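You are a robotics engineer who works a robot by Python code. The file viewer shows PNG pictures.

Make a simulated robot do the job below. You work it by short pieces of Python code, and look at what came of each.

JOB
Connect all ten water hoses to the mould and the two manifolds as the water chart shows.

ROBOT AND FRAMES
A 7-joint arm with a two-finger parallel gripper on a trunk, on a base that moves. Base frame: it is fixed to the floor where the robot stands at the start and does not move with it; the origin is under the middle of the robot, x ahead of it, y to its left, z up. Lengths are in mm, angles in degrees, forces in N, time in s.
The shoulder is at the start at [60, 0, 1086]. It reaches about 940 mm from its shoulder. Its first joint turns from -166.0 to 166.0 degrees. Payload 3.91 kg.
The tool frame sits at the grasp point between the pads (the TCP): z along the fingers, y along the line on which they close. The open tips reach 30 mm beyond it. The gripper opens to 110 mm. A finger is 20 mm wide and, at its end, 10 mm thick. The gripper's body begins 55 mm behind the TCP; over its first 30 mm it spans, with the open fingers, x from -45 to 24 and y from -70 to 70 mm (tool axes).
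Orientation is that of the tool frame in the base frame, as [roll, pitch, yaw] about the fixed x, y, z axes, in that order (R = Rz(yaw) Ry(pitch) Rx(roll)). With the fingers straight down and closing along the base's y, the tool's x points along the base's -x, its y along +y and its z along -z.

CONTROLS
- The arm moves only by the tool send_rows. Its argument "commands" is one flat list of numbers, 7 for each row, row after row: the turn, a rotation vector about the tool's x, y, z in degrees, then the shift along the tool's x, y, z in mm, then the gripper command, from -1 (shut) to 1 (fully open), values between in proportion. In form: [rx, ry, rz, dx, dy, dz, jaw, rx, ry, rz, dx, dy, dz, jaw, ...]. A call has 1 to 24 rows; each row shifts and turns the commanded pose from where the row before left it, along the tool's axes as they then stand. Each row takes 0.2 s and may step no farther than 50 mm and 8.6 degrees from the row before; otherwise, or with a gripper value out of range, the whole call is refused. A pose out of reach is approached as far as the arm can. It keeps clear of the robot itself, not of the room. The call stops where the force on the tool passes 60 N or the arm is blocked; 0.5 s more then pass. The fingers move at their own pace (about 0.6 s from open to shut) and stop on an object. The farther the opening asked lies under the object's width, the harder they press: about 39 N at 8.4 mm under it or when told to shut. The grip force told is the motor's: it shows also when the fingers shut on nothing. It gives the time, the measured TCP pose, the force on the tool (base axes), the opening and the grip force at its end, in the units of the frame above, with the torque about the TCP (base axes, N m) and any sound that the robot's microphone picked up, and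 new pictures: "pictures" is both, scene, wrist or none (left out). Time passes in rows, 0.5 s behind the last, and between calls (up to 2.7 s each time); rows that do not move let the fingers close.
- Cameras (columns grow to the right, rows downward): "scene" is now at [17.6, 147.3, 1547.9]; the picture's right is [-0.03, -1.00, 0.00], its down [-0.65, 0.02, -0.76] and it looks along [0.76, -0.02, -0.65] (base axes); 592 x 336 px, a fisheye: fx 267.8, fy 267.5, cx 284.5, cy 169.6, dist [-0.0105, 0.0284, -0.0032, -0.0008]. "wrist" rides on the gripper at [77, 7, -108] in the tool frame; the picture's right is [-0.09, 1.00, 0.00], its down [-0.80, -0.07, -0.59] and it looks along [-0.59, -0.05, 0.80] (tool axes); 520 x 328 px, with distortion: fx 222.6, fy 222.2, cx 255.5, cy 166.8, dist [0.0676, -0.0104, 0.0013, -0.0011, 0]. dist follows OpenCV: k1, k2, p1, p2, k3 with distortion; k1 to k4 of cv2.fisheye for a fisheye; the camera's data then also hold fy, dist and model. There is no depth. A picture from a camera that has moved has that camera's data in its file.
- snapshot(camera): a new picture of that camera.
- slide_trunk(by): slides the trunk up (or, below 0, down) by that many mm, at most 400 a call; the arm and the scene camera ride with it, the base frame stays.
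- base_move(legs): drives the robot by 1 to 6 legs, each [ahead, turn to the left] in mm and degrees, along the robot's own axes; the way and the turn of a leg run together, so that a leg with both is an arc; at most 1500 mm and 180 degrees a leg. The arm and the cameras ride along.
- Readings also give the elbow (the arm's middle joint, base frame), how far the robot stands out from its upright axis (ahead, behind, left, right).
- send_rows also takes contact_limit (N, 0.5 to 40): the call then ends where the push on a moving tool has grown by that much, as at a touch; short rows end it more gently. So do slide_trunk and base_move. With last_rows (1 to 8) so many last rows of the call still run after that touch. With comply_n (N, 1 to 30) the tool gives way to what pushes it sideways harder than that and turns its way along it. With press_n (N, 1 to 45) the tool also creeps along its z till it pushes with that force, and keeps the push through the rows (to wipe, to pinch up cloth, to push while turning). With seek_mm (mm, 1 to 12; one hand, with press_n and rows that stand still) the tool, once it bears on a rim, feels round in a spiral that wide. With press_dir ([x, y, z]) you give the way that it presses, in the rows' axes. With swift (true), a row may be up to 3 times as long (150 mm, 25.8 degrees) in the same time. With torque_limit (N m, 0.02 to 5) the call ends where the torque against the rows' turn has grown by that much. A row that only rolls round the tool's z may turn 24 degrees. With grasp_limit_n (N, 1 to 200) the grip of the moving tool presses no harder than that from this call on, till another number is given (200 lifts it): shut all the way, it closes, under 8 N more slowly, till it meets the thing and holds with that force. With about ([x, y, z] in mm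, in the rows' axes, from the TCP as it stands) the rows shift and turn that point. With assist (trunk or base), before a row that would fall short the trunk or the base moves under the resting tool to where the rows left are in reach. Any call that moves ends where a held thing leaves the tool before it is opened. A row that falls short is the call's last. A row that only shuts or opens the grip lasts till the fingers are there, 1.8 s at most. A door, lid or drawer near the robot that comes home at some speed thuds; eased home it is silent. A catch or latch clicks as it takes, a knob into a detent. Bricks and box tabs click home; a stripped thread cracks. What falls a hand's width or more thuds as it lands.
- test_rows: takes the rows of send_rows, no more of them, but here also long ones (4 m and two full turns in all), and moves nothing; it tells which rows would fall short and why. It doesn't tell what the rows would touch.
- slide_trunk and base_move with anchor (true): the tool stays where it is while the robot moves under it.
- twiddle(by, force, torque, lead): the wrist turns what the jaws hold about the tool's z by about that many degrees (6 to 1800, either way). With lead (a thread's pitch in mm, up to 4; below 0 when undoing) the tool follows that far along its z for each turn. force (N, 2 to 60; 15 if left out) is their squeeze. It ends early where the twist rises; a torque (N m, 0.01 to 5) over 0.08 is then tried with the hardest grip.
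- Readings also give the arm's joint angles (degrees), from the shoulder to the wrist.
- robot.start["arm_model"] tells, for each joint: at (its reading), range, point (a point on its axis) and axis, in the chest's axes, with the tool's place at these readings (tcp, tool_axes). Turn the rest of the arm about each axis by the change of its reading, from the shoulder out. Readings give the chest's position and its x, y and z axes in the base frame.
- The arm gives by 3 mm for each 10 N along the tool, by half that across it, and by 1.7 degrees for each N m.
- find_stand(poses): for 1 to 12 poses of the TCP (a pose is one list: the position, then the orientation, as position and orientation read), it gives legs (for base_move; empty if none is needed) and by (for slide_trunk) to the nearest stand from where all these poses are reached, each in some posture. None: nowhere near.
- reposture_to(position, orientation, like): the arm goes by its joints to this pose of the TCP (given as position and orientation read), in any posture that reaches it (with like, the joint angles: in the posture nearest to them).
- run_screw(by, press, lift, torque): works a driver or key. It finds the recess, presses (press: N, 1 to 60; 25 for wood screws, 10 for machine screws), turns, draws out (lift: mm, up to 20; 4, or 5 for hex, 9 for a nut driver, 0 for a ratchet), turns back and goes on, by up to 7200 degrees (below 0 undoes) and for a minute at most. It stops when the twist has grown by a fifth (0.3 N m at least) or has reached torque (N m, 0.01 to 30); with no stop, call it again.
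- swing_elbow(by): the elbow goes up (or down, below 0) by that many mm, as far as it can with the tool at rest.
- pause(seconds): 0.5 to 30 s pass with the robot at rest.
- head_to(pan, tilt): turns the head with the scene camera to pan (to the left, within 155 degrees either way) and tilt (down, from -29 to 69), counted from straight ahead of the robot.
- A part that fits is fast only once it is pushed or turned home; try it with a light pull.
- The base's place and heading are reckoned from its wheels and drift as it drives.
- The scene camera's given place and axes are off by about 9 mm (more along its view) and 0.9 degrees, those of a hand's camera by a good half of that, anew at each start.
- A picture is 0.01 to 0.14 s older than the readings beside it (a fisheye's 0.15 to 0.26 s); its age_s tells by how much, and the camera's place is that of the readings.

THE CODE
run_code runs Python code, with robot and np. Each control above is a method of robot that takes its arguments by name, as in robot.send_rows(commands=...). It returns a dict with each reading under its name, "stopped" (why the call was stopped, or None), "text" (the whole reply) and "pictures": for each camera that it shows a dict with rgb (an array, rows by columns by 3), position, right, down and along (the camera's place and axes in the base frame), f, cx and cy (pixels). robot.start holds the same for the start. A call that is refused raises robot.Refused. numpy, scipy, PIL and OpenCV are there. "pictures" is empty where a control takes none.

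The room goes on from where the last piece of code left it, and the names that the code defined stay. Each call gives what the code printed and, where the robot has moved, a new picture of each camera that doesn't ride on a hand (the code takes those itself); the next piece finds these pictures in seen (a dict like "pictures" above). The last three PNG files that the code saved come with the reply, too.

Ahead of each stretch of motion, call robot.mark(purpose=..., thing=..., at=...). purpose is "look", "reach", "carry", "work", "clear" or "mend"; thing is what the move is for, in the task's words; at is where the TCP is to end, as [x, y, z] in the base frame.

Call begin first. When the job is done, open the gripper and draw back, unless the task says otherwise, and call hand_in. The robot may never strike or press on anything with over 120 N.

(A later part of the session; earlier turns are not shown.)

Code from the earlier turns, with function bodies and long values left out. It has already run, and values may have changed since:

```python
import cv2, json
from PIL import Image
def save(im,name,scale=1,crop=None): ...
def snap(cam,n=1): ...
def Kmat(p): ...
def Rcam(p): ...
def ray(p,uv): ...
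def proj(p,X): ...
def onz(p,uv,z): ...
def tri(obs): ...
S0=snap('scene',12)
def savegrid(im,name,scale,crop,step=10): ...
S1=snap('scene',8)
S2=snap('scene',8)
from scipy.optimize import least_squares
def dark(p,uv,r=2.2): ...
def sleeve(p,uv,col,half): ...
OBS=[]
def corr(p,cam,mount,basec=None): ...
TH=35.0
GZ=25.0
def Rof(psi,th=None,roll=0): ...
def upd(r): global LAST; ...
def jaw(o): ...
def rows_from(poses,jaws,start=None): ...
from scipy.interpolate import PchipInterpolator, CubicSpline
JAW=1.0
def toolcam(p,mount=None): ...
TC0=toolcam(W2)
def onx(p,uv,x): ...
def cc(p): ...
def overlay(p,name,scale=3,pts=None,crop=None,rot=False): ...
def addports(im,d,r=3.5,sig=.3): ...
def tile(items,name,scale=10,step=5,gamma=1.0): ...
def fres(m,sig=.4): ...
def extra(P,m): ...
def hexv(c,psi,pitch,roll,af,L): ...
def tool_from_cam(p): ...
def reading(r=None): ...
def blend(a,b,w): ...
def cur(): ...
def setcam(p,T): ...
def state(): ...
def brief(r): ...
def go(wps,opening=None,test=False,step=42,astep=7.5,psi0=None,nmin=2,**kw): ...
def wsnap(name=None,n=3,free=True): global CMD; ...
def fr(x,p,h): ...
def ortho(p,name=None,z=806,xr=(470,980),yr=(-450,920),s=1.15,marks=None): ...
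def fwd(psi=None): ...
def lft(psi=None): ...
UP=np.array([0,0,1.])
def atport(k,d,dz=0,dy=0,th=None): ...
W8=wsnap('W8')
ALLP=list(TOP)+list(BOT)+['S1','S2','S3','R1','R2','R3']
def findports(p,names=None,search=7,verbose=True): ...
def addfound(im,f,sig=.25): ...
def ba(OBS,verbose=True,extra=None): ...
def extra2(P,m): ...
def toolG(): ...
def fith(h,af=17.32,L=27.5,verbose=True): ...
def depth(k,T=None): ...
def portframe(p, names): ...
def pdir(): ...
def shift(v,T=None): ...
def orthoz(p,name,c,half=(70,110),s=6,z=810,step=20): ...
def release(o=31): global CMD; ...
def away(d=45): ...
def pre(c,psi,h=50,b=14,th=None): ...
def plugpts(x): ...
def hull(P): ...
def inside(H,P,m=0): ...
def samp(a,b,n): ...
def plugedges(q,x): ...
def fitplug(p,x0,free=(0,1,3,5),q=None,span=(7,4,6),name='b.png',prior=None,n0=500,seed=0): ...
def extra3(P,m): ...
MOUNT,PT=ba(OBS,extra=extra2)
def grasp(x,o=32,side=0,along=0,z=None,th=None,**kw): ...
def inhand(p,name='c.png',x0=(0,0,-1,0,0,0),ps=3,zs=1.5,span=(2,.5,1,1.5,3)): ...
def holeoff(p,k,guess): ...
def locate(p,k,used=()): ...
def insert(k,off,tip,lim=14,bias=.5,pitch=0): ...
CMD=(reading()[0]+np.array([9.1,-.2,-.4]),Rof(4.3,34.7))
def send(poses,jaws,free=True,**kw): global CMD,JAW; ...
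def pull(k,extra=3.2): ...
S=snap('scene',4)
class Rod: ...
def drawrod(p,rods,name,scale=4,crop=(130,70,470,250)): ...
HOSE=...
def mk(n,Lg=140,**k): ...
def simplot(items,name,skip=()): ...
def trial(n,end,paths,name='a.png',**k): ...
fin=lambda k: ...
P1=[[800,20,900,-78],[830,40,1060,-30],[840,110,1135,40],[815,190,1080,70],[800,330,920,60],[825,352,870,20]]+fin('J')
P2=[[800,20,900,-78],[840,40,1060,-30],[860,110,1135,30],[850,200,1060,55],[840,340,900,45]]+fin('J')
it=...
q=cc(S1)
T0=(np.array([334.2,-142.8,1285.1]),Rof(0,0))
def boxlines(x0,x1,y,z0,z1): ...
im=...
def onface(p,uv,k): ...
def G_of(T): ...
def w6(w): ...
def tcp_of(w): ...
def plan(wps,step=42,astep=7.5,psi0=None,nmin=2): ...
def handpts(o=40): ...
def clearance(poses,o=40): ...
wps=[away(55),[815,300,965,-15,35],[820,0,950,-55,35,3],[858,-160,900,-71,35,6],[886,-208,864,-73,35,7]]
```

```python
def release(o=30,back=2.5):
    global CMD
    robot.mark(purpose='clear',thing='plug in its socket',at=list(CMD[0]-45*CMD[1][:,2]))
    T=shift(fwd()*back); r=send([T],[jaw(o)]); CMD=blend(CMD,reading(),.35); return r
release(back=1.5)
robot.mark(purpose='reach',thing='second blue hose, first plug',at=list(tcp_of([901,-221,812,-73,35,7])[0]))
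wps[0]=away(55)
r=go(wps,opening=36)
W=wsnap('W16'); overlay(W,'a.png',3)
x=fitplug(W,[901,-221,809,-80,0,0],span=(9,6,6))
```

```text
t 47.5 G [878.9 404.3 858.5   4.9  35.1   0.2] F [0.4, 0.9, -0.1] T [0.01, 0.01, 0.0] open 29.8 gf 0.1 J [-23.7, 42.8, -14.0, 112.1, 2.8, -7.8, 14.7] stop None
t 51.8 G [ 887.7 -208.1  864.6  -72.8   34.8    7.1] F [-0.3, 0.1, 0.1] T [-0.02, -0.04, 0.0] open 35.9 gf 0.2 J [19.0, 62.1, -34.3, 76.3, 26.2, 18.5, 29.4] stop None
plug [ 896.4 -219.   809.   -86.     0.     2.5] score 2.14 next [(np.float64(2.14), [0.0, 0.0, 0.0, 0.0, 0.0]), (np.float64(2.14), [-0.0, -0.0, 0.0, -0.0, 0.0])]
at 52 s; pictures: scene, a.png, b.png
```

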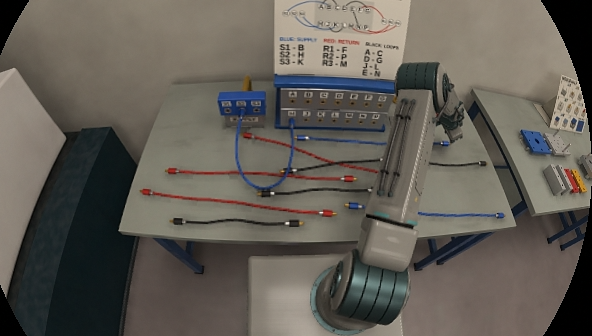

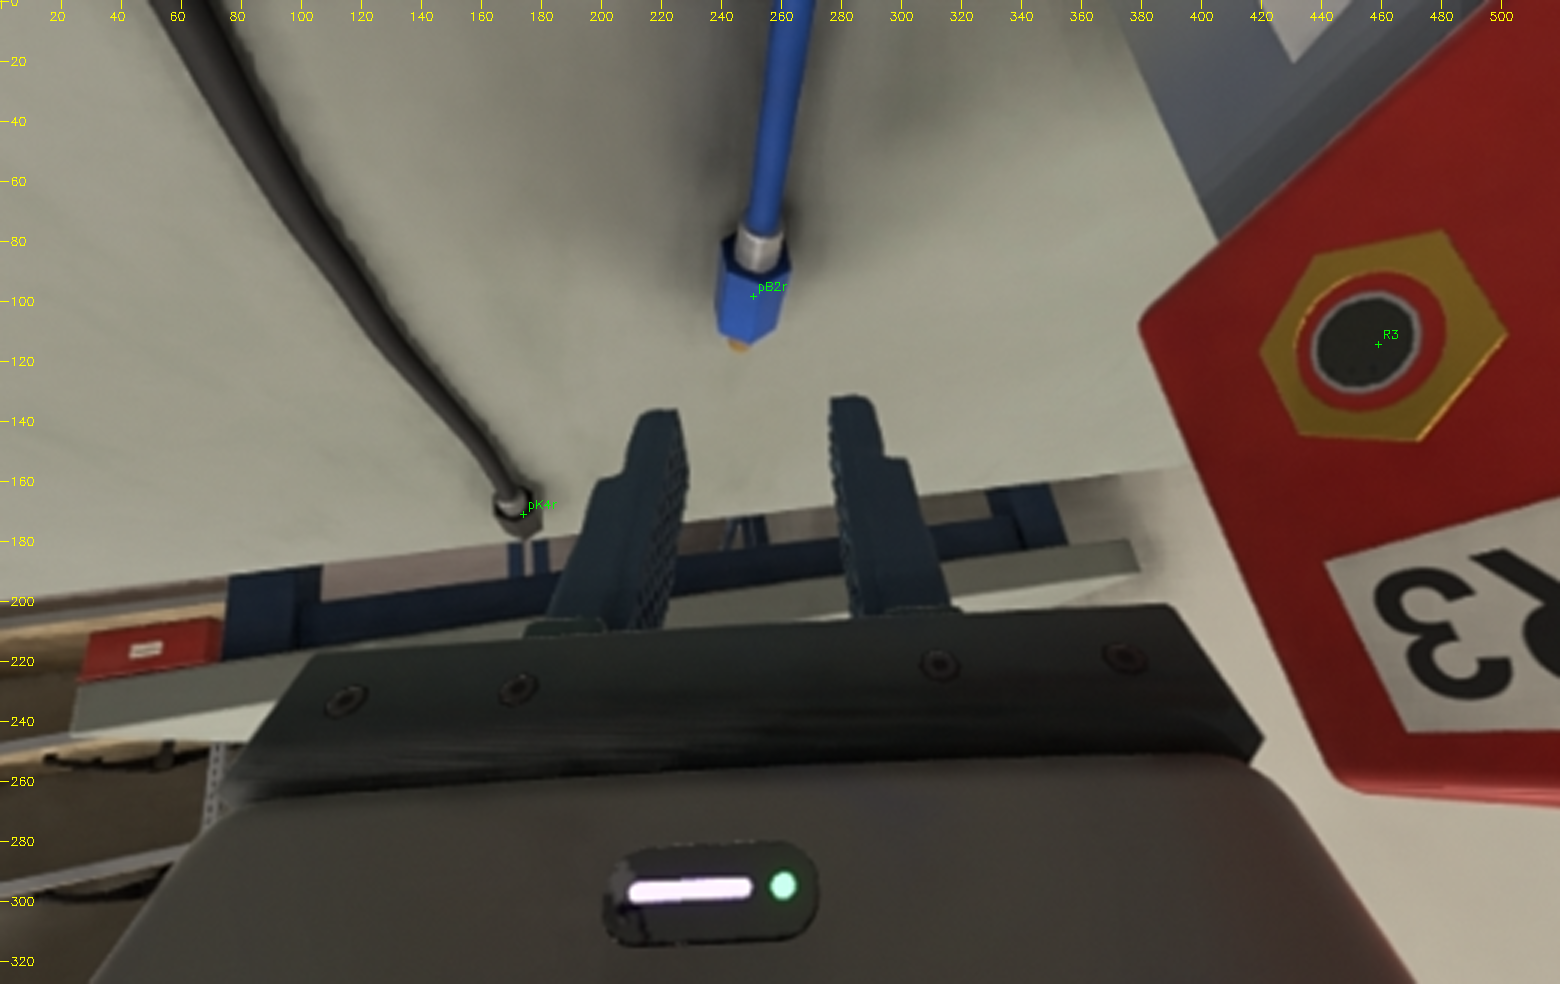

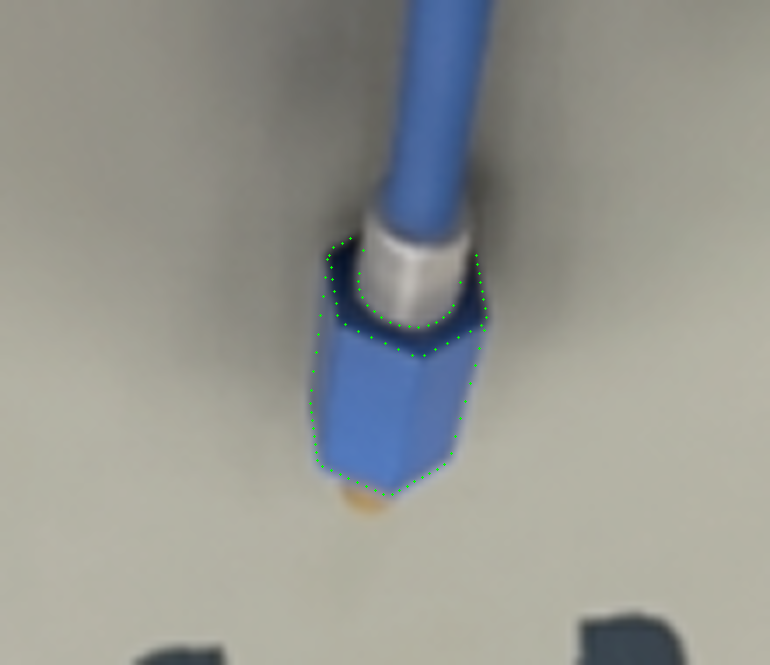

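```python
u=dark(W,(455,113.7),20); print(u); OBS.append(('W16','R3',u,1.0))
MOUNT,PT=ba(OBS,extra=extra2,verbose=False); TC=corr(TC0,'wrist',MOUNT); print(TC['position'],PT['R3'],PT['R1'])
print(onface(W,(379.5,107),'R3'),onface(W,(444,260),'R3'))
x=fitplug(W,x,span=(2,2,2),n0=100,name=None)
for psi in(-82,-80,-78,-76):
    print(psi,[(th,ro,clearance([tcp_of([x[0],x[1],812,psi,th,ro])],32)['red'][0]) for th in (35,28,22) for ro in (5,8)])
```

```text
(np.float64(454.57817885727763), np.float64(113.83048961484583))
[  86.4   10.7 -114.6] [ 933.4 -114.3  899.2] [926.3 -14.5 899.2]
(array([ 935.6, -141.3,  876.8]), np.float64(-27.140242794799732)) (array([ 935.6, -141.9,  946.8]), np.float64(-27.722457556127893))
plug [ 896.4 -219.   809.   -86.1    0.     2.6] score 2.14 next [(np.float64(2.14), [0.0, -0.0, 0.0, 0.1, 0.0]), (np.float64(2.14), [0.0, -0.0, 0.0, 0.1, 0.0])]
-82 [(35, 5, 1), (35, 8, 4), (28, 5, 1), (28, 8, 5), (22, 5, 3), (22, 8, 8)]
-80 [(35, 5, 4), (35, 8, 6), (28, 5, 4), (28, 8, 8), (22, 5, 5), (22, 8, 9)]
-78 [(35, 5, 6), (35, 8, 9), (28, 5, 7), (28, 8, 11), (22, 5, 7), (22, 8, 11)]
-76 [(35, 5, 8), (35, 8, 11), (28, 5, 9), (28, 8, 13), (22, 5, 9), (22, 8, 13)]
at 52 s; pictures: none, as the robot has not moved
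```

```python
g=[x[0],x[1],812.6,-78,35,8]
poses=plan([[x[0]-3,x[1]+3,832,-77,35,8],g],step=14); print(clearance(poses,34))
r=send(poses,[jaw(33)]*len(poses),contact_limit=8)
if not r['stopped']:
    r=send([CMD],[-1])
W=wsnap('W17',free=False); xh,tip=inhand(W,x0=(0,0,-3,0,0,0),zs=2)
```

```text
{'mould': (102, 4), 'chart': (122, 5), 'blue': (532, 0), 'red': (9, 4), 'redfoot': (18, 5)}
t 54.5 G [ 895.6 -217.5  813.7  -77.8   34.9    8.2] F [0.5, 0.7, -0.1] T [0.01, 0.0, 0.0] open 32.9 gf 0.0 J [18.7, 70.6, -37.1, 69.9, 28.7, 19.0, 36.8] stop None
t 55.0 G [ 895.4 -217.4  813.4  -78.3   34.9    8.2] F [0.8, -0.2, -0.5] T [0.0, -0.01, -0.02] open 17.0 gf 38.8 J [18.4, 70.8, -37.6, 69.7, 28.8, 19.4, 37.5] stop None
   > mean force: [-0.06, 0.08, 0.39]
plug [ 1.  -0.  -0.9 -0.4 -0.4 30. ] score 1.83 next [(np.float64(1.83), [0.1, -0.0, -0.0, 0.0, 0.0]), (np.float64(1.83), [0.3, -0.0, -0.1, 0.0, 0.0])]
   tip in hand [28.5 -0.2 -1.1]
at 55 s; pictures: scene, c.png
```

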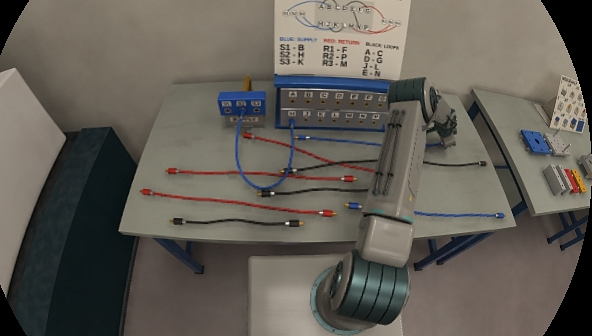

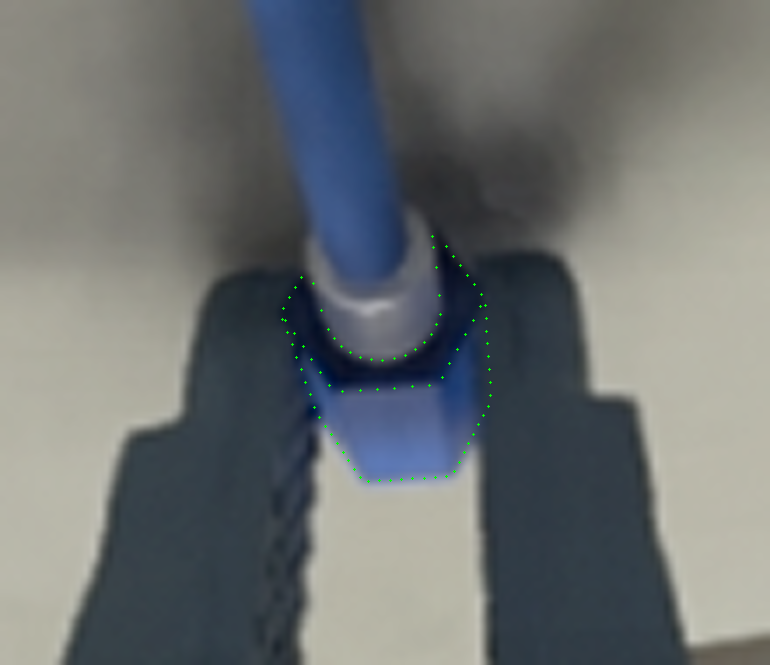

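```python
HOSE['B2']=[(853,382),(856,200),(862,80),(882,-90),(897.4,-233)]
Pa=[[875,-225,850,-77],[810,-225,1020,-62],[750,-50,1160,-30],[755,250,1150,0],[795,490,990,12]]+fin('S3')
Pb=[[875,-225,850,-77],[800,-240,1020,-62],[720,-70,1140,-30],[730,250,1120,0],[795,490,980,12]]+fin('S3')
it=trial('B2',1,[Pa,Pb]); it+=trial('B2',1,[Pb],Wp=150,Lg=150); it+=trial('B2',1,[Pb],Wp=450,Lg=130)
simplot(it,'b.png',skip=('B2',))
for R,log,e in it:
    L=np.array(log); m=L[...,2]<825; print('lowest x touching',L[...,0][m].min())
wps=[w[:4]+[35,0] for w in Pb[:-2]]+[atport('S3',58,-4)]; wps[0][5]=6
print(clearance(plan(wps),18)); go(wps,test=True)
```

```text
[838.  250.5 809.  -11.1   1.1] tail zmax 809 xmin 846 xmax 857
[838.4 231.9 809.   -7.4   1.1] tail zmax 809 xmin 844 xmax 857
[819.1 195.3 809.3 -23.8   1.4] tail zmax 811 xmin 836 xmax 859
[844.7 246.1 808.7   4.2   0.8] tail zmax 809 xmin 845 xmax 859
lowest x touching 605.1712354123224
lowest x touching 611.263528382342
lowest x touching 608.010084762797
lowest x touching 617.5726233766864
{'mould': (63, 29), 'chart': (105, 29), 'blue': (47, 29), 'red': (19, 0), 'redfoot': (35, 0)}
30 every row is in reach
at 55 s; pictures: scene, a.png
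```

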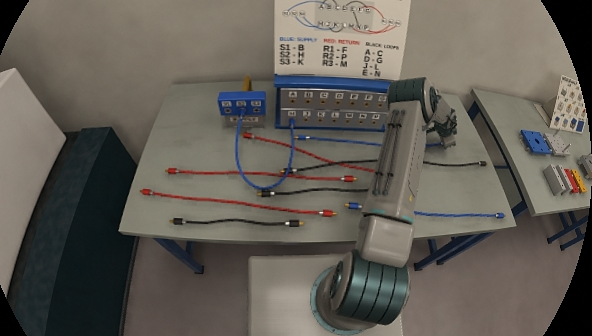

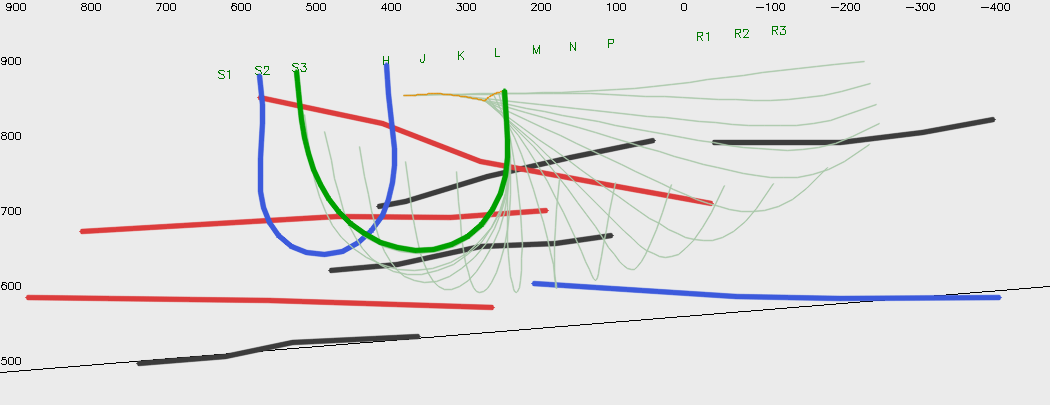

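```python
MID=[]
def send(poses,jaws,free=True,**kw):
    global CMD,JAW
    rows=rows_from(poses,jaws); nch=int(np.ceil(len(rows)/24)); JAW=jaws[-1]; MID.clear()
    for c,ch in enumerate(np.array_split(np.arange(len(rows)),nch)):
        k2=dict(kw)
        if c<nch-1: k2['pictures']='scene'
        r=upd(robot.send_rows(commands=[float(x) for i in ch for x in rows[i]],**k2))
        if c<nch-1: MID.append(r)
        if r['stopped']: break
    T=reading(r); e=np.linalg.norm(T[0]-poses[-1][0]); F=np.linalg.norm(r['contact_force'])
    if r['stopped'] or 'press_n' in kw or 'comply_n' in kw: CMD=T
    elif F>2.5 or not free: CMD=poses[-1]
    else: CMD=blend(poses[-1],T,.25 if e<5 else .8)
    brief(r)
    if e>3.5: print('   off by',T[0]-poses[-1][0])
    return r
robot.mark(purpose='carry',thing='second blue hose to S3',at=list(tcp_of(atport('S3',14))[0]))
r=go(wps,step=44)
W=wsnap('W18'); USED=['S2','H']
xh,tip=inhand(W,x0=xh); off=locate(W,'S3',USED)
overlay(W,'a.png',3)
SM=MID[0]['pictures']['scene']; GM=G_of(reading(MID[0])); print(GM,MID[0]['contact_force']); save(SM['rgb'],'b.png',4,(150,0,520,250))
```

```text
t 61.8 G [828.3 520.5 893.7   4.8  34.7  -0. ] F [0.7, -0.4, -0.7] T [-0.01, -0.05, 0.01] open 17.0 gf 38.9 J [-21.4, 38.0, 8.2, 111.3, -92.7, 20.4, 114.8] stop None
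plug [ 0.5 -0.3 -0.5 -0.9  1.1 27.6] score 1.43 next [(np.float64(1.43), [-0.1, 0.0, 0.1, -0.0, 0.1]), (np.float64(1.43), [-0.1, -0.0, 0.1, -0.1, 0.0])]
   tip in hand [28.  -0.7  0.1]
others ['B', 'C', 'J', 'K', 'S1'] shift f,l,u [ 0.8 -0.2  0.1] pred [-0.1  0.3] direct [-0.2  0.3] contrast 30
   port offset f,l,u [ 0.8 -0.2  0. ]
[ 723.    59.3 1136.1  -15.6   35.2   -0.2] [0.8, -0.6, 0.0]
at 62 s; pictures: scene, c.png, a.png, b.png
```

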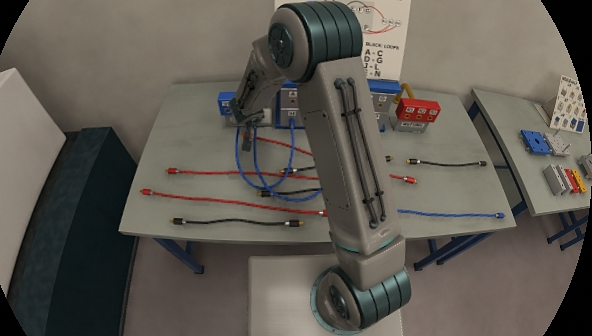

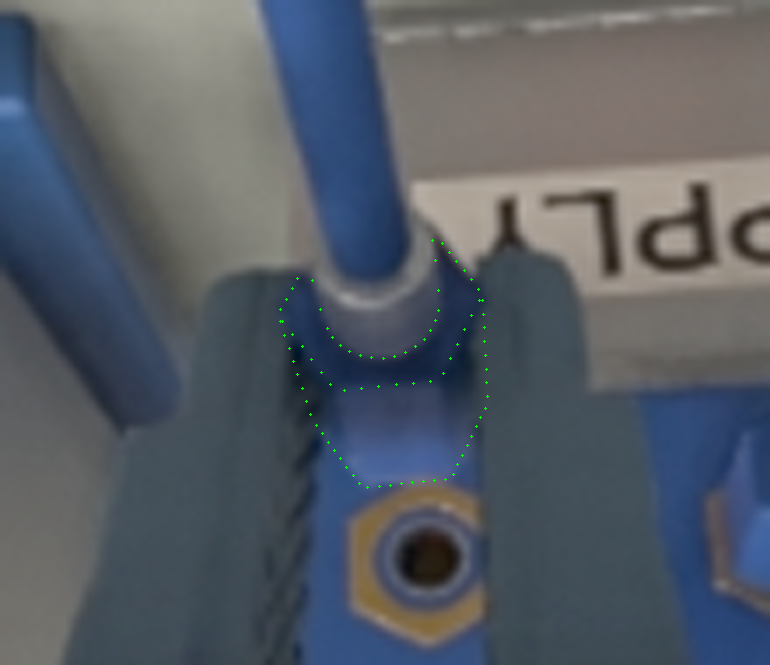

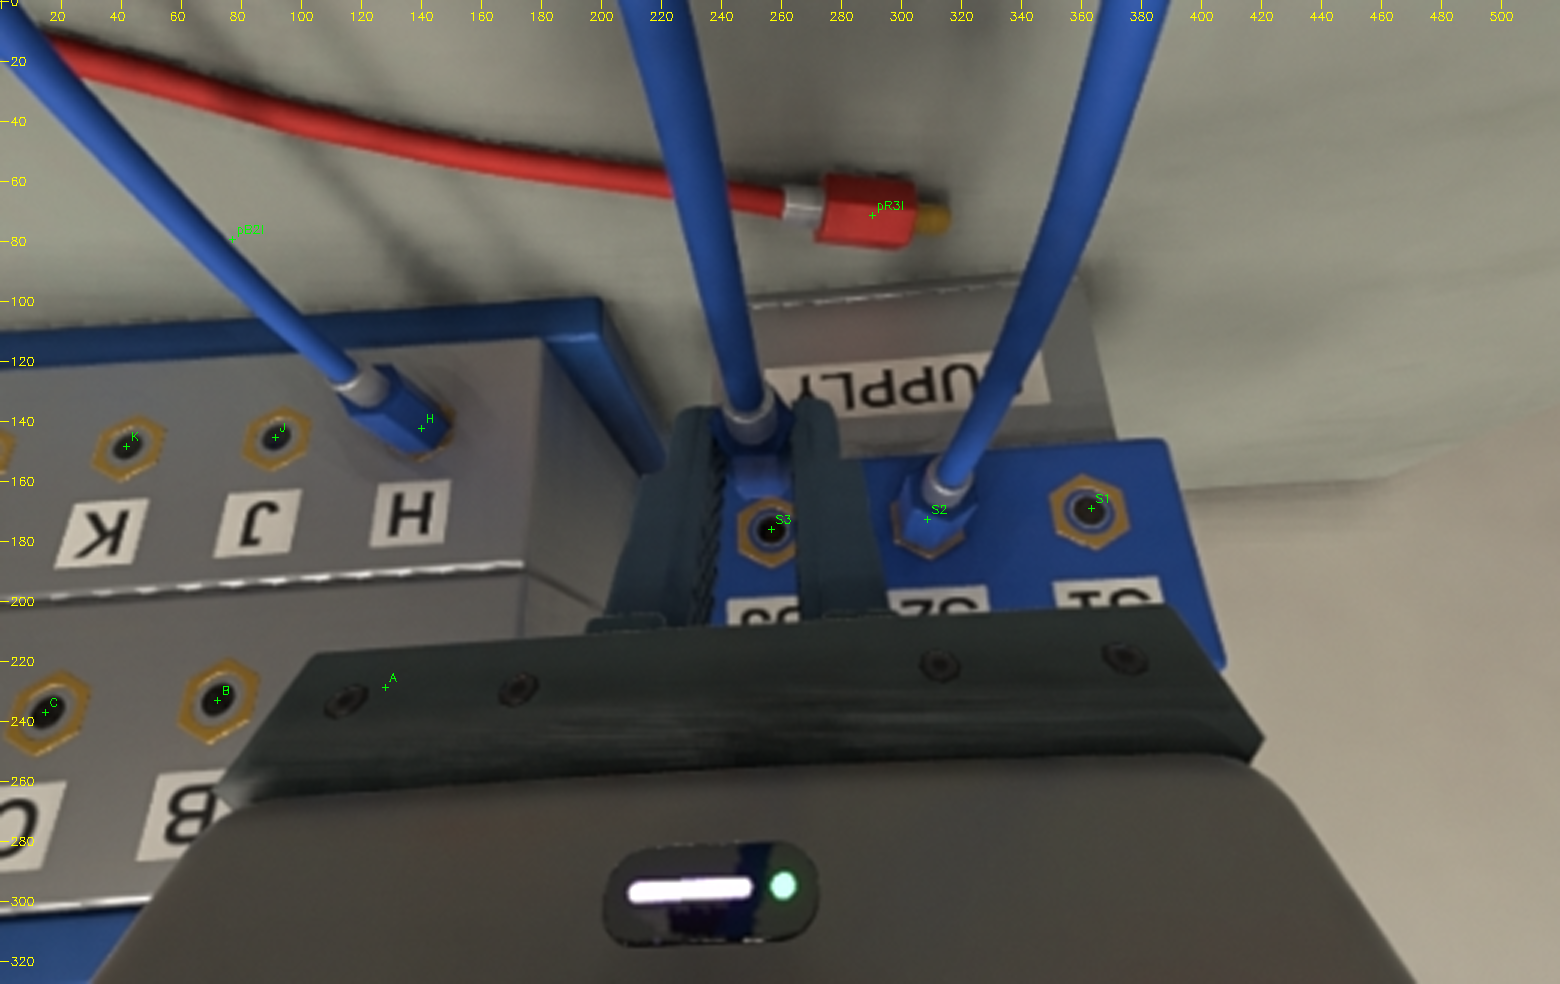

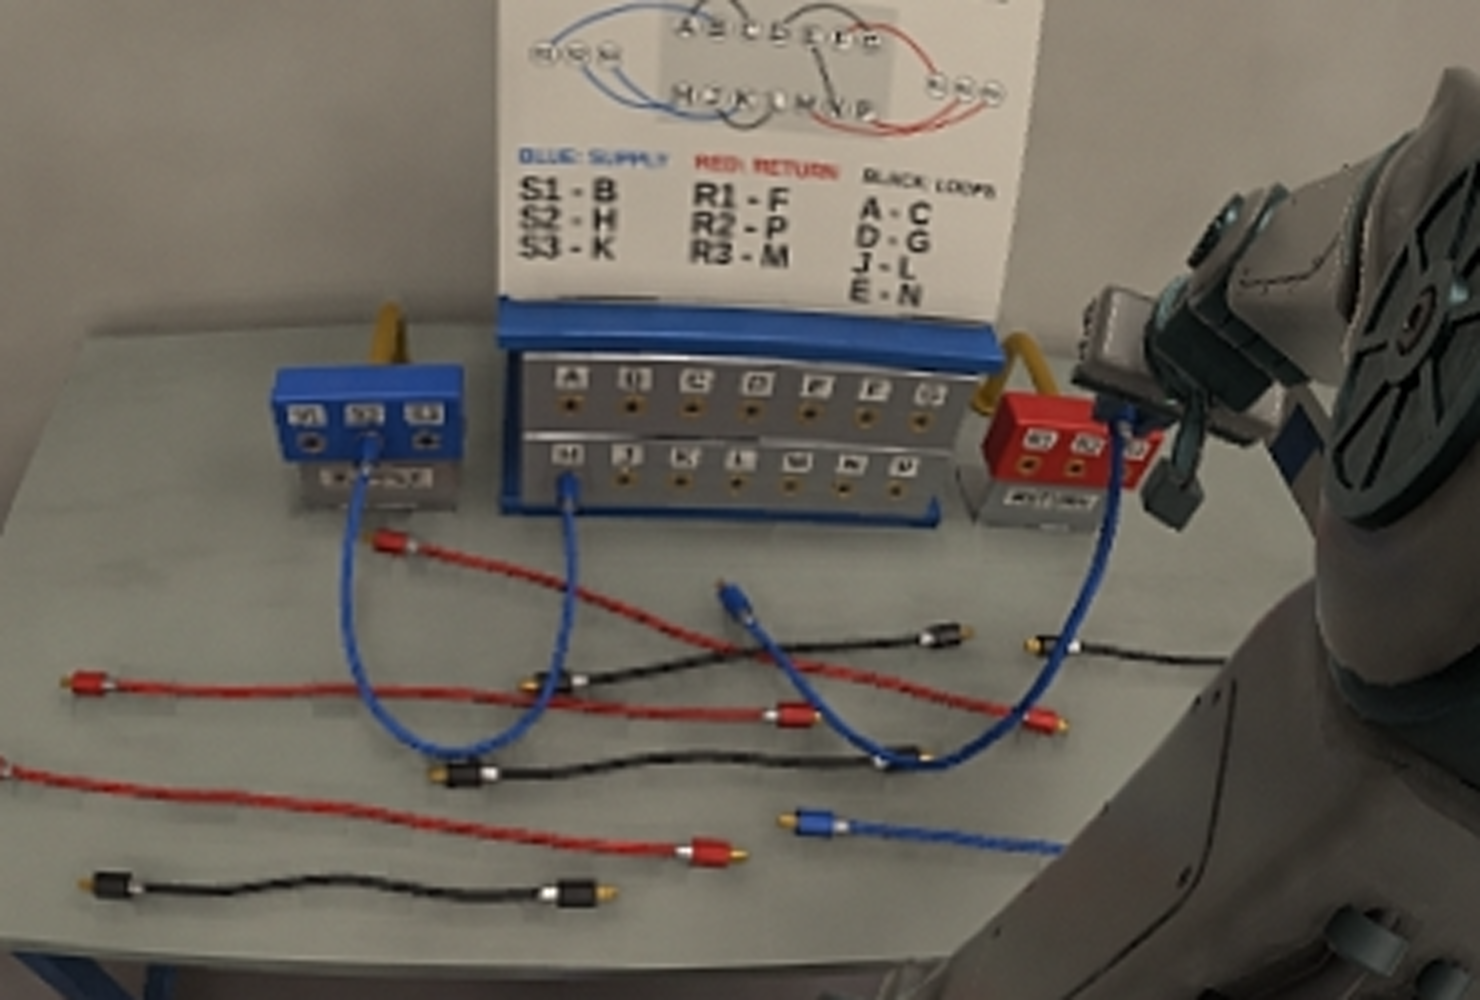

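```python
def insert(k,off,tip,lim=26,bias=.2,pitch=0,over=21,what=''):
    dy,dz=off[1]-tip[1],off[2]-tip[2]+bias; d0=tip[0]-off[0]
    dn=depth(k,CMD)
    robot.mark(purpose='work',thing='push the plug into '+k,at=list(tcp_of(atport(k,d0-11.5,dz,dy))[0]))
    ds=[d0+x for x in (19,13,8,4.5,1.5,-1.5,-5,-9,-13,-17,-over)]; ds=[d for d in ds if d<dn[0]-3]
    wps=[atport(k,d,dz,dy,TH-pitch) for d in ds]
    r=send([tcp_of(w) for w in wps],[-1]*len(wps),free=False,contact_limit=lim)
    d=depth(k); print('aim dy,dz',round(dy,1),round(dz,1),'now',d,'in by',round(d0-d[0],1),'(home is about 11.5)'); return r
def snapped(r): return 'snap' in r['text']
r=insert('S3',off,np.array([28.2,-.3,-.5]))
if snapped(r): r=pull('S3',4)
W=wsnap('W19',free=False); tile([(W['rgb'],(180,105,340,200))],'b.png',6,5,.7)
```

```text
t 64.9 G [868.3 523.4 899.8   4.8  34.6  -0. ] F [-18.5, -2.8, 4.2] T [-0.04, 0.25, -0.1] open 17.0 gf 39.3 J [-17.6, 41.4, 10.5, 103.1, -81.1, 20.9, 99.2] stop None
   > heard: snap
   off by [-9.6 -0.4 -0. ]
aim dy,dz 0.1 0.7 now [16.2  0.4  0.6] in by 11.2 (home is about 11.5)
t 65.9 G [869.2 523.2 899.1   4.9  35.6   0.2] F [10.1, 2.6, -0.6] T [0.07, -0.17, 0.06] open 17.0 gf 39.4 J [-19.4, 40.6, 8.5, 104.6, -86.0, 19.8, 105.1] stop None
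   > mean force: [8.89, 3.98, 0.03]
   off by [ 4.6  0.4 -1. ]
pull: depth 16.2 -> [15.4  0.2 -0.2]
at 66 s; pictures: scene, b.png
```

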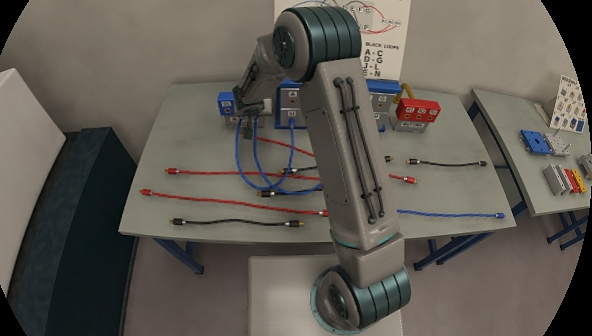

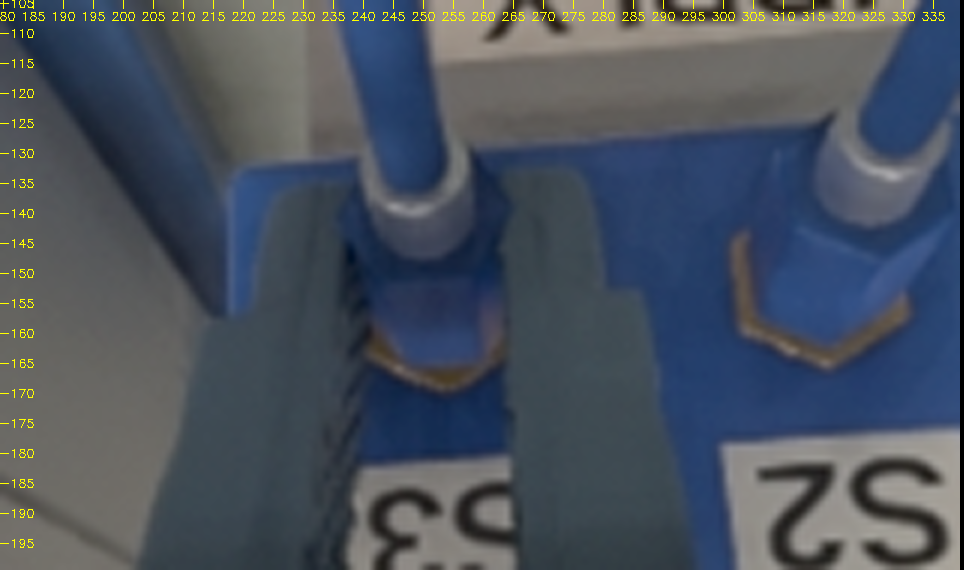

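```python
USED=['S2','H','S3']
release(back=3.5)
robot.mark(purpose='reach',thing='second blue hose, second plug',at=list(tcp_of([835,225,811,-10,35])[0]))
wps=[away(55),[815,400,960,0,35],[815,260,925,-8,35],[818,228,875,-10,35]]
print(clearance(plan(wps)))
r=go(wps,opening=36)
W=wsnap('W20'); overlay(W,'a.png',3,pts={k:PT[k] for k in ALLP}); orthoz(W,'b.png',(840,230),half=(70,110),s=4,z=812);
```

```text
t 66.6 G [866.2 523.1 900.3   4.5  35.1   0.2] F [-0.2, 0.1, 0.3] T [-0.03, 0.02, -0.01] open 29.8 gf 0.0 J [-19.1, 40.7, 8.9, 104.4, -84.3, 20.3, 103.7] stop None
{'mould': (37, 0), 'chart': (73, 0), 'blue': (17, 0), 'red': (208, 10), 'redfoot': (225, 10)}
t 69.3 G [819.9 225.4 873.8  -9.9  34.8  -0. ] F [0.1, -0.7, 1.0] T [-0.01, 0.01, -0.02] open 36.0 gf 0.0 J [21.5, 35.0, 18.8, 128.1, -138.7, 22.3, 143.1] stop None
at 69 s; pictures: scene, a.png, b.png
```

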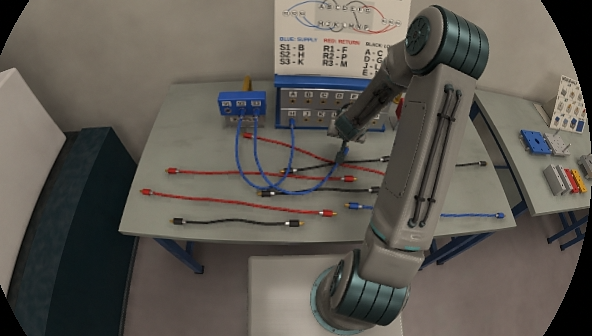

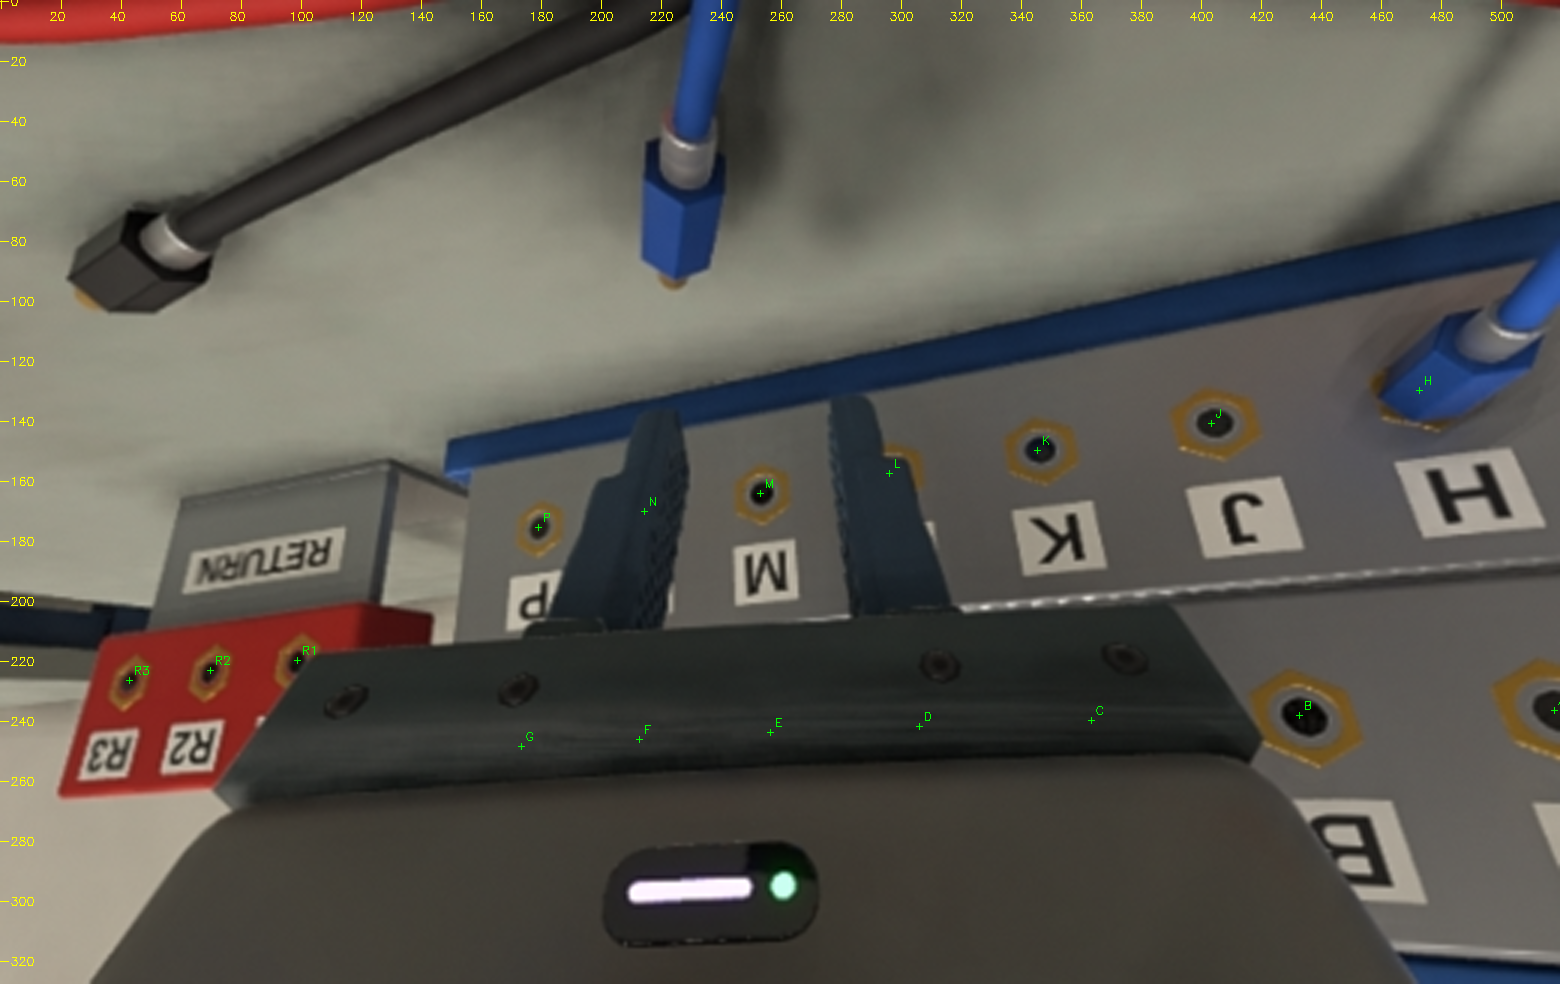

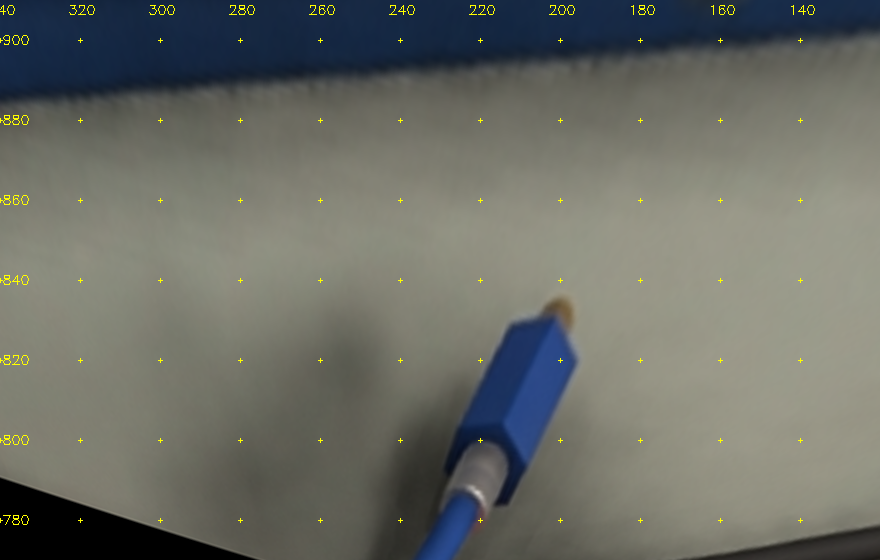

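```python
def fitlying(p,x0,span=(9,6,8),name='b.png',pitch=True,zs=.7):
    def pr(x):
        rr=np.radians((x[5]+30)%60-30)   # the resting hex is turned 30 deg against the visible one
        zr=800+10*np.cos(np.radians(30)-abs(rr))
        return .01*((x[2]-zr-14*abs(np.sin(np.radians(x[4]))))**2/zs**2+x[4]**2/5**2)
    return fitplug(p,x0,free=(0,1,2,3,4,5),span=tuple(span)+(1,4),name=name,prior=pr,n0=600)
x=fitlying(W,[809,213,810,-27,0,0])
print(fitplug(W,[809,213,809,-27,0,0],name=None))
```

```text
plug [808.7 211.7 810.2 -26.7   2.   50.8] score 1.86 next [(np.float64(1.86), [-0.0, 0.0, 0.0, -0.0, -0.0]), (np.float64(1.86), [-0.1, 0.0, 0.1, 0.0, 0.1])]
plug [809.5 211.4 809.  -26.7   0.   49.6] score 1.82 next [(np.float64(1.81), [-0.0, 0.0, 0.0, 0.1, 0.0]), (np.float64(1.81), [-0.0, 0.0, 0.0, 0.4, 0.0])]
[809.5 211.4 809.  -26.7   0.   49.6]
at 69 s; pictures: b.png
```

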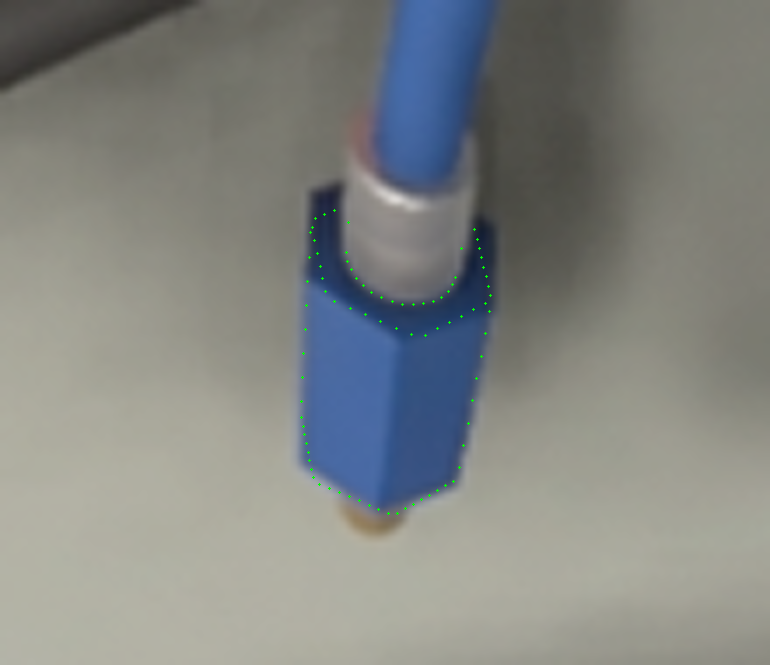

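```python
q=cc(W); d=np.array([809,211.7,810])-q['position']; d/=-d[2]
res=[]
for z in (810,814,818,822):
    c=np.array([809,211.7,810])-d*(z-810)
    res.append(fitplug(W,[c[0],c[1],z,-26.7,0,0],free=(0,1,3,4,5),span=(2,2,3,0,6),n0=200,name=None))
tile([(W['rgb'],(200,25,260,105))],'a.png',12,5,.7)
S=snap('scene',6); orthoz(S,'b.png',(790,220),half=(70,90),s=5,z=810);
```

```text
plug [808.9 211.6 810.  -26.6   1.9  51.2] score 1.86 next [(np.float64(1.86), [0.0, -0.0, 0.0, 0.0, 0.1]), (np.float64(1.86), [0.0, -0.0, 0.0, 0.0, -0.0])]
plug [804.1 213.4 814.  -26.8  -0.2  54.5] score 1.92 next [(np.float64(1.92), [-0.0, -0.0, 0.0, 0.2, 0.1]), (np.float64(1.92), [-0.0, -0.0, 0.0, 0.3, 0.1])]
plug [799.4 215.3 818.  -26.3  -2.    0.3] score 2.04 next [(np.float64(2.04), [0.0, -0.0, 0.0, 0.0, 0.0]), (np.float64(2.04), [0.0, -0.0, 0.0, -0.0, -0.1])]
plug [795.  217.  822.  -26.4  -3.5   2. ] score 2.05 next [(np.float64(2.05), [-0.1, 0.1, 0.0, 0.1, -0.2]), (np.float64(2.05), [-0.0, -0.0, 0.0, 0.2, 0.1])]
at 69 s; pictures: a.png, b.png
```

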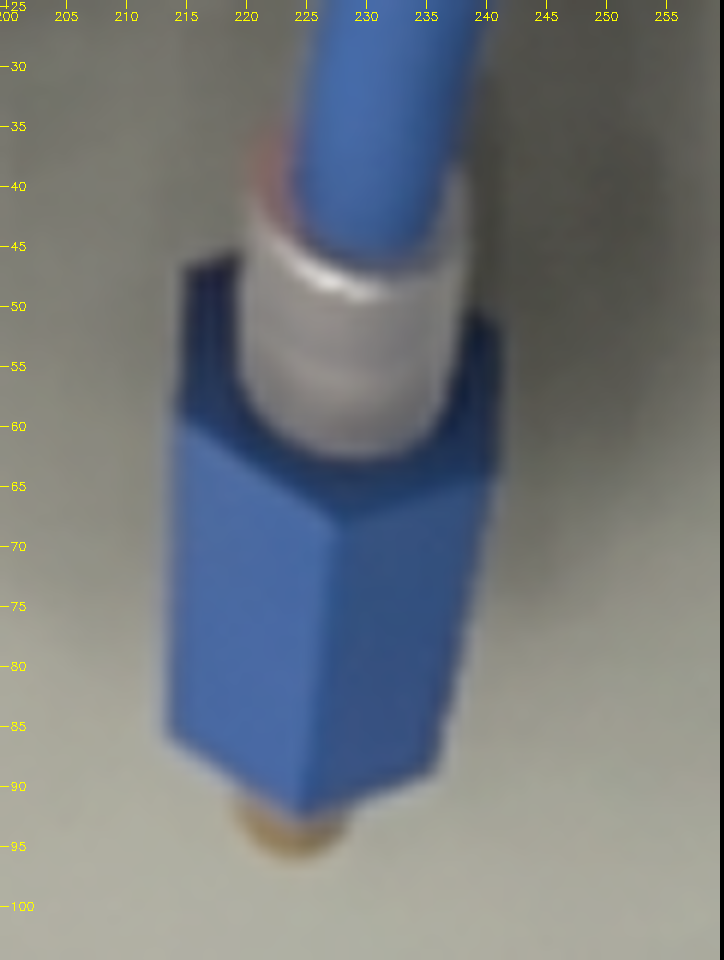

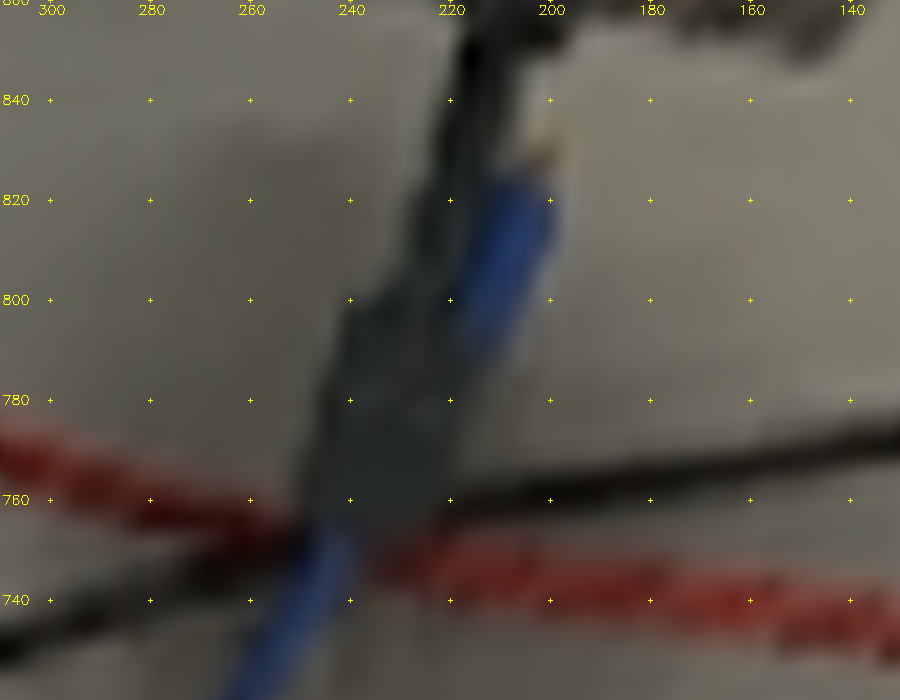

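```python
def fitv(p,h,x0,q=None):
    q=cc(p) if q is None else q
    f=lambda x:(proj(q,[hexv(x[:3],x[3],x[4],x[5],17.4,27.8)[k] for k in h])-np.array(list(h.values()))).ravel()
    s=least_squares(f,x0); print('corner fit',s.x,'res',np.abs(s.fun).max().round(2)); return s.x
xv=fitv(W,{'r0':(227.6,68),'r5':(214,59),'r1':(241,64),'r4':(214.6,46.8),'r2':(241.3,51.3),'f0':(224.8,92.5),'f5':(213.2,86),'f1':(236,88.8)},[799,215,818,-26,0,0])
def fitfree(p,x0,zs=(809,813,817,821,825),name='b.png',span=(8,6,8)):
    # search along the line of sight, then free all six
    q=cc(p); x=fitplug(p,x0,span=span,name=None,n0=350); d=x[:3]-q['position']; d/=-d[2]; best=[]
    for z in zs:
        c=x[:3]-d*(z-x[2]); y=fitplug(p,np.r_[c,x[3],0,0],free=(0,1,2,3,4,5),span=(1.5,1,2,1,5),n0=120,name=None,prior=lambda v,z=z:.01*((v[2]-z)**2/4+v[4]**2/8**2)); best.append(y)
    return best
x=xv.copy()
def grasp(x,o=32,side=0,along=0,z=None,**kw):
    z=max(x[2]+1.0,811.3) if z is None else z; th=TH+x[4]*KP
    g=np.r_[x[:2],z]+side*lft(x[3])+along*fwd(x[3]); s=state()
    psi=x[3]+360*round((s[3]-x[3])/360)
    mid=g+np.array([0,0,22])-4*fwd(psi)
    poses=plan([list(mid)+[psi,th],list(g)+[psi,th]],step=22)
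    T=tcp_of(list(g-side*lft(x[3]))+[psi,th])
    return send(poses+[poses[-1],T],[jaw(o)]*(len(poses)+1)+[-1],**kw)
KP=1.0
r=grasp(x,o=34)
W=wsnap('W21',free=False); xh,tip=inhand(W,x0=(0,0,-1,0,0,0),zs=2.5)
```

```text
corner fit [797.2 216.2 819.9 -25.7  -3.2   2.5] res 0.49
t 71.1 G [796.8 217.3 820.4 -25.8  32.    0.1] F [-0.6, 0.5, 0.9] T [0.0, 0.02, 0.01] open 19.3 gf 38.9 J [15.9, 42.0, 15.7, 127.7, -127.7, 29.9, 150.4] stop None
   > mean force: [0.29, 0.13, -0.11]
plug [ 0.9 -0.1 -1.1 -0.6 -0.3 59.5] score 1.91 next [(np.float64(1.91), [0.6, -0.0, -0.3, -0.3, 0.2]), (np.float64(1.91), [0.7, -0.0, -0.3, -0.1, 0.3])]
   tip in hand [28.4 -0.4 -1.3]
at 71 s; pictures: scene, c.png
```

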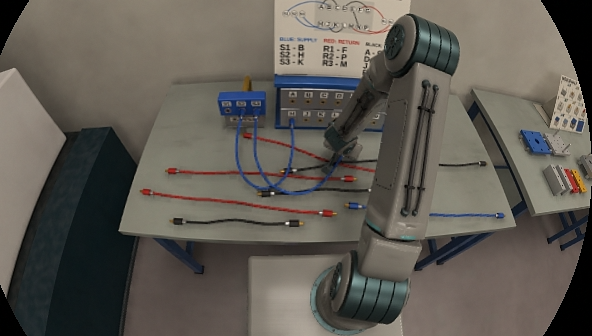

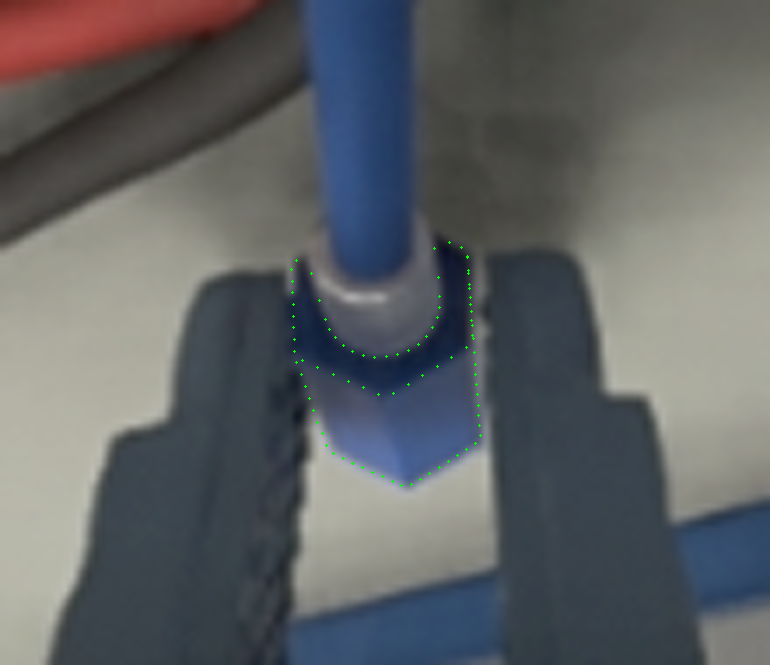

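```python
robot.mark(purpose='carry',thing='second blue hose to K',at=list(tcp_of(atport('K',14))[0]))
s=state()
r=go([[s[0]+6,s[1]+15,850,-20,33],[830,285,862,0,35],atport('K',56,-4)],step=30)
W=wsnap('W22'); xh,tip=inhand(W,x0=xh); off=locate(W,'K',USED)
```

```text
t 73.0 G [844.  300.7 849.4   4.6  34.9   0.2] F [-0.2, -0.6, -1.0] T [0.02, -0.04, -0.02] open 19.3 gf 38.8 J [19.8, 41.6, 23.7, 123.1, -144.8, 21.8, 137.7] stop None
plug [ 0.2 -0.3 -0.6 -1.   1.2  0.3] score 1.46 next [(np.float64(1.46), [0.1, -0.0, -0.1, -0.0, -0.2]), (np.float64(1.46), [0.1, -0.0, -0.0, 0.0, -0.2])]
   tip in hand [27.7 -0.8 -0.1]
others ['G', 'J', 'P'] shift f,l,u [ 1.7  0.4 -0. ] pred [0.5 0.4] direct [0.6 0.5] contrast 30
   port offset f,l,u [ 1.7  0.5 -0. ]
at 73 s; pictures: scene, c.png
```

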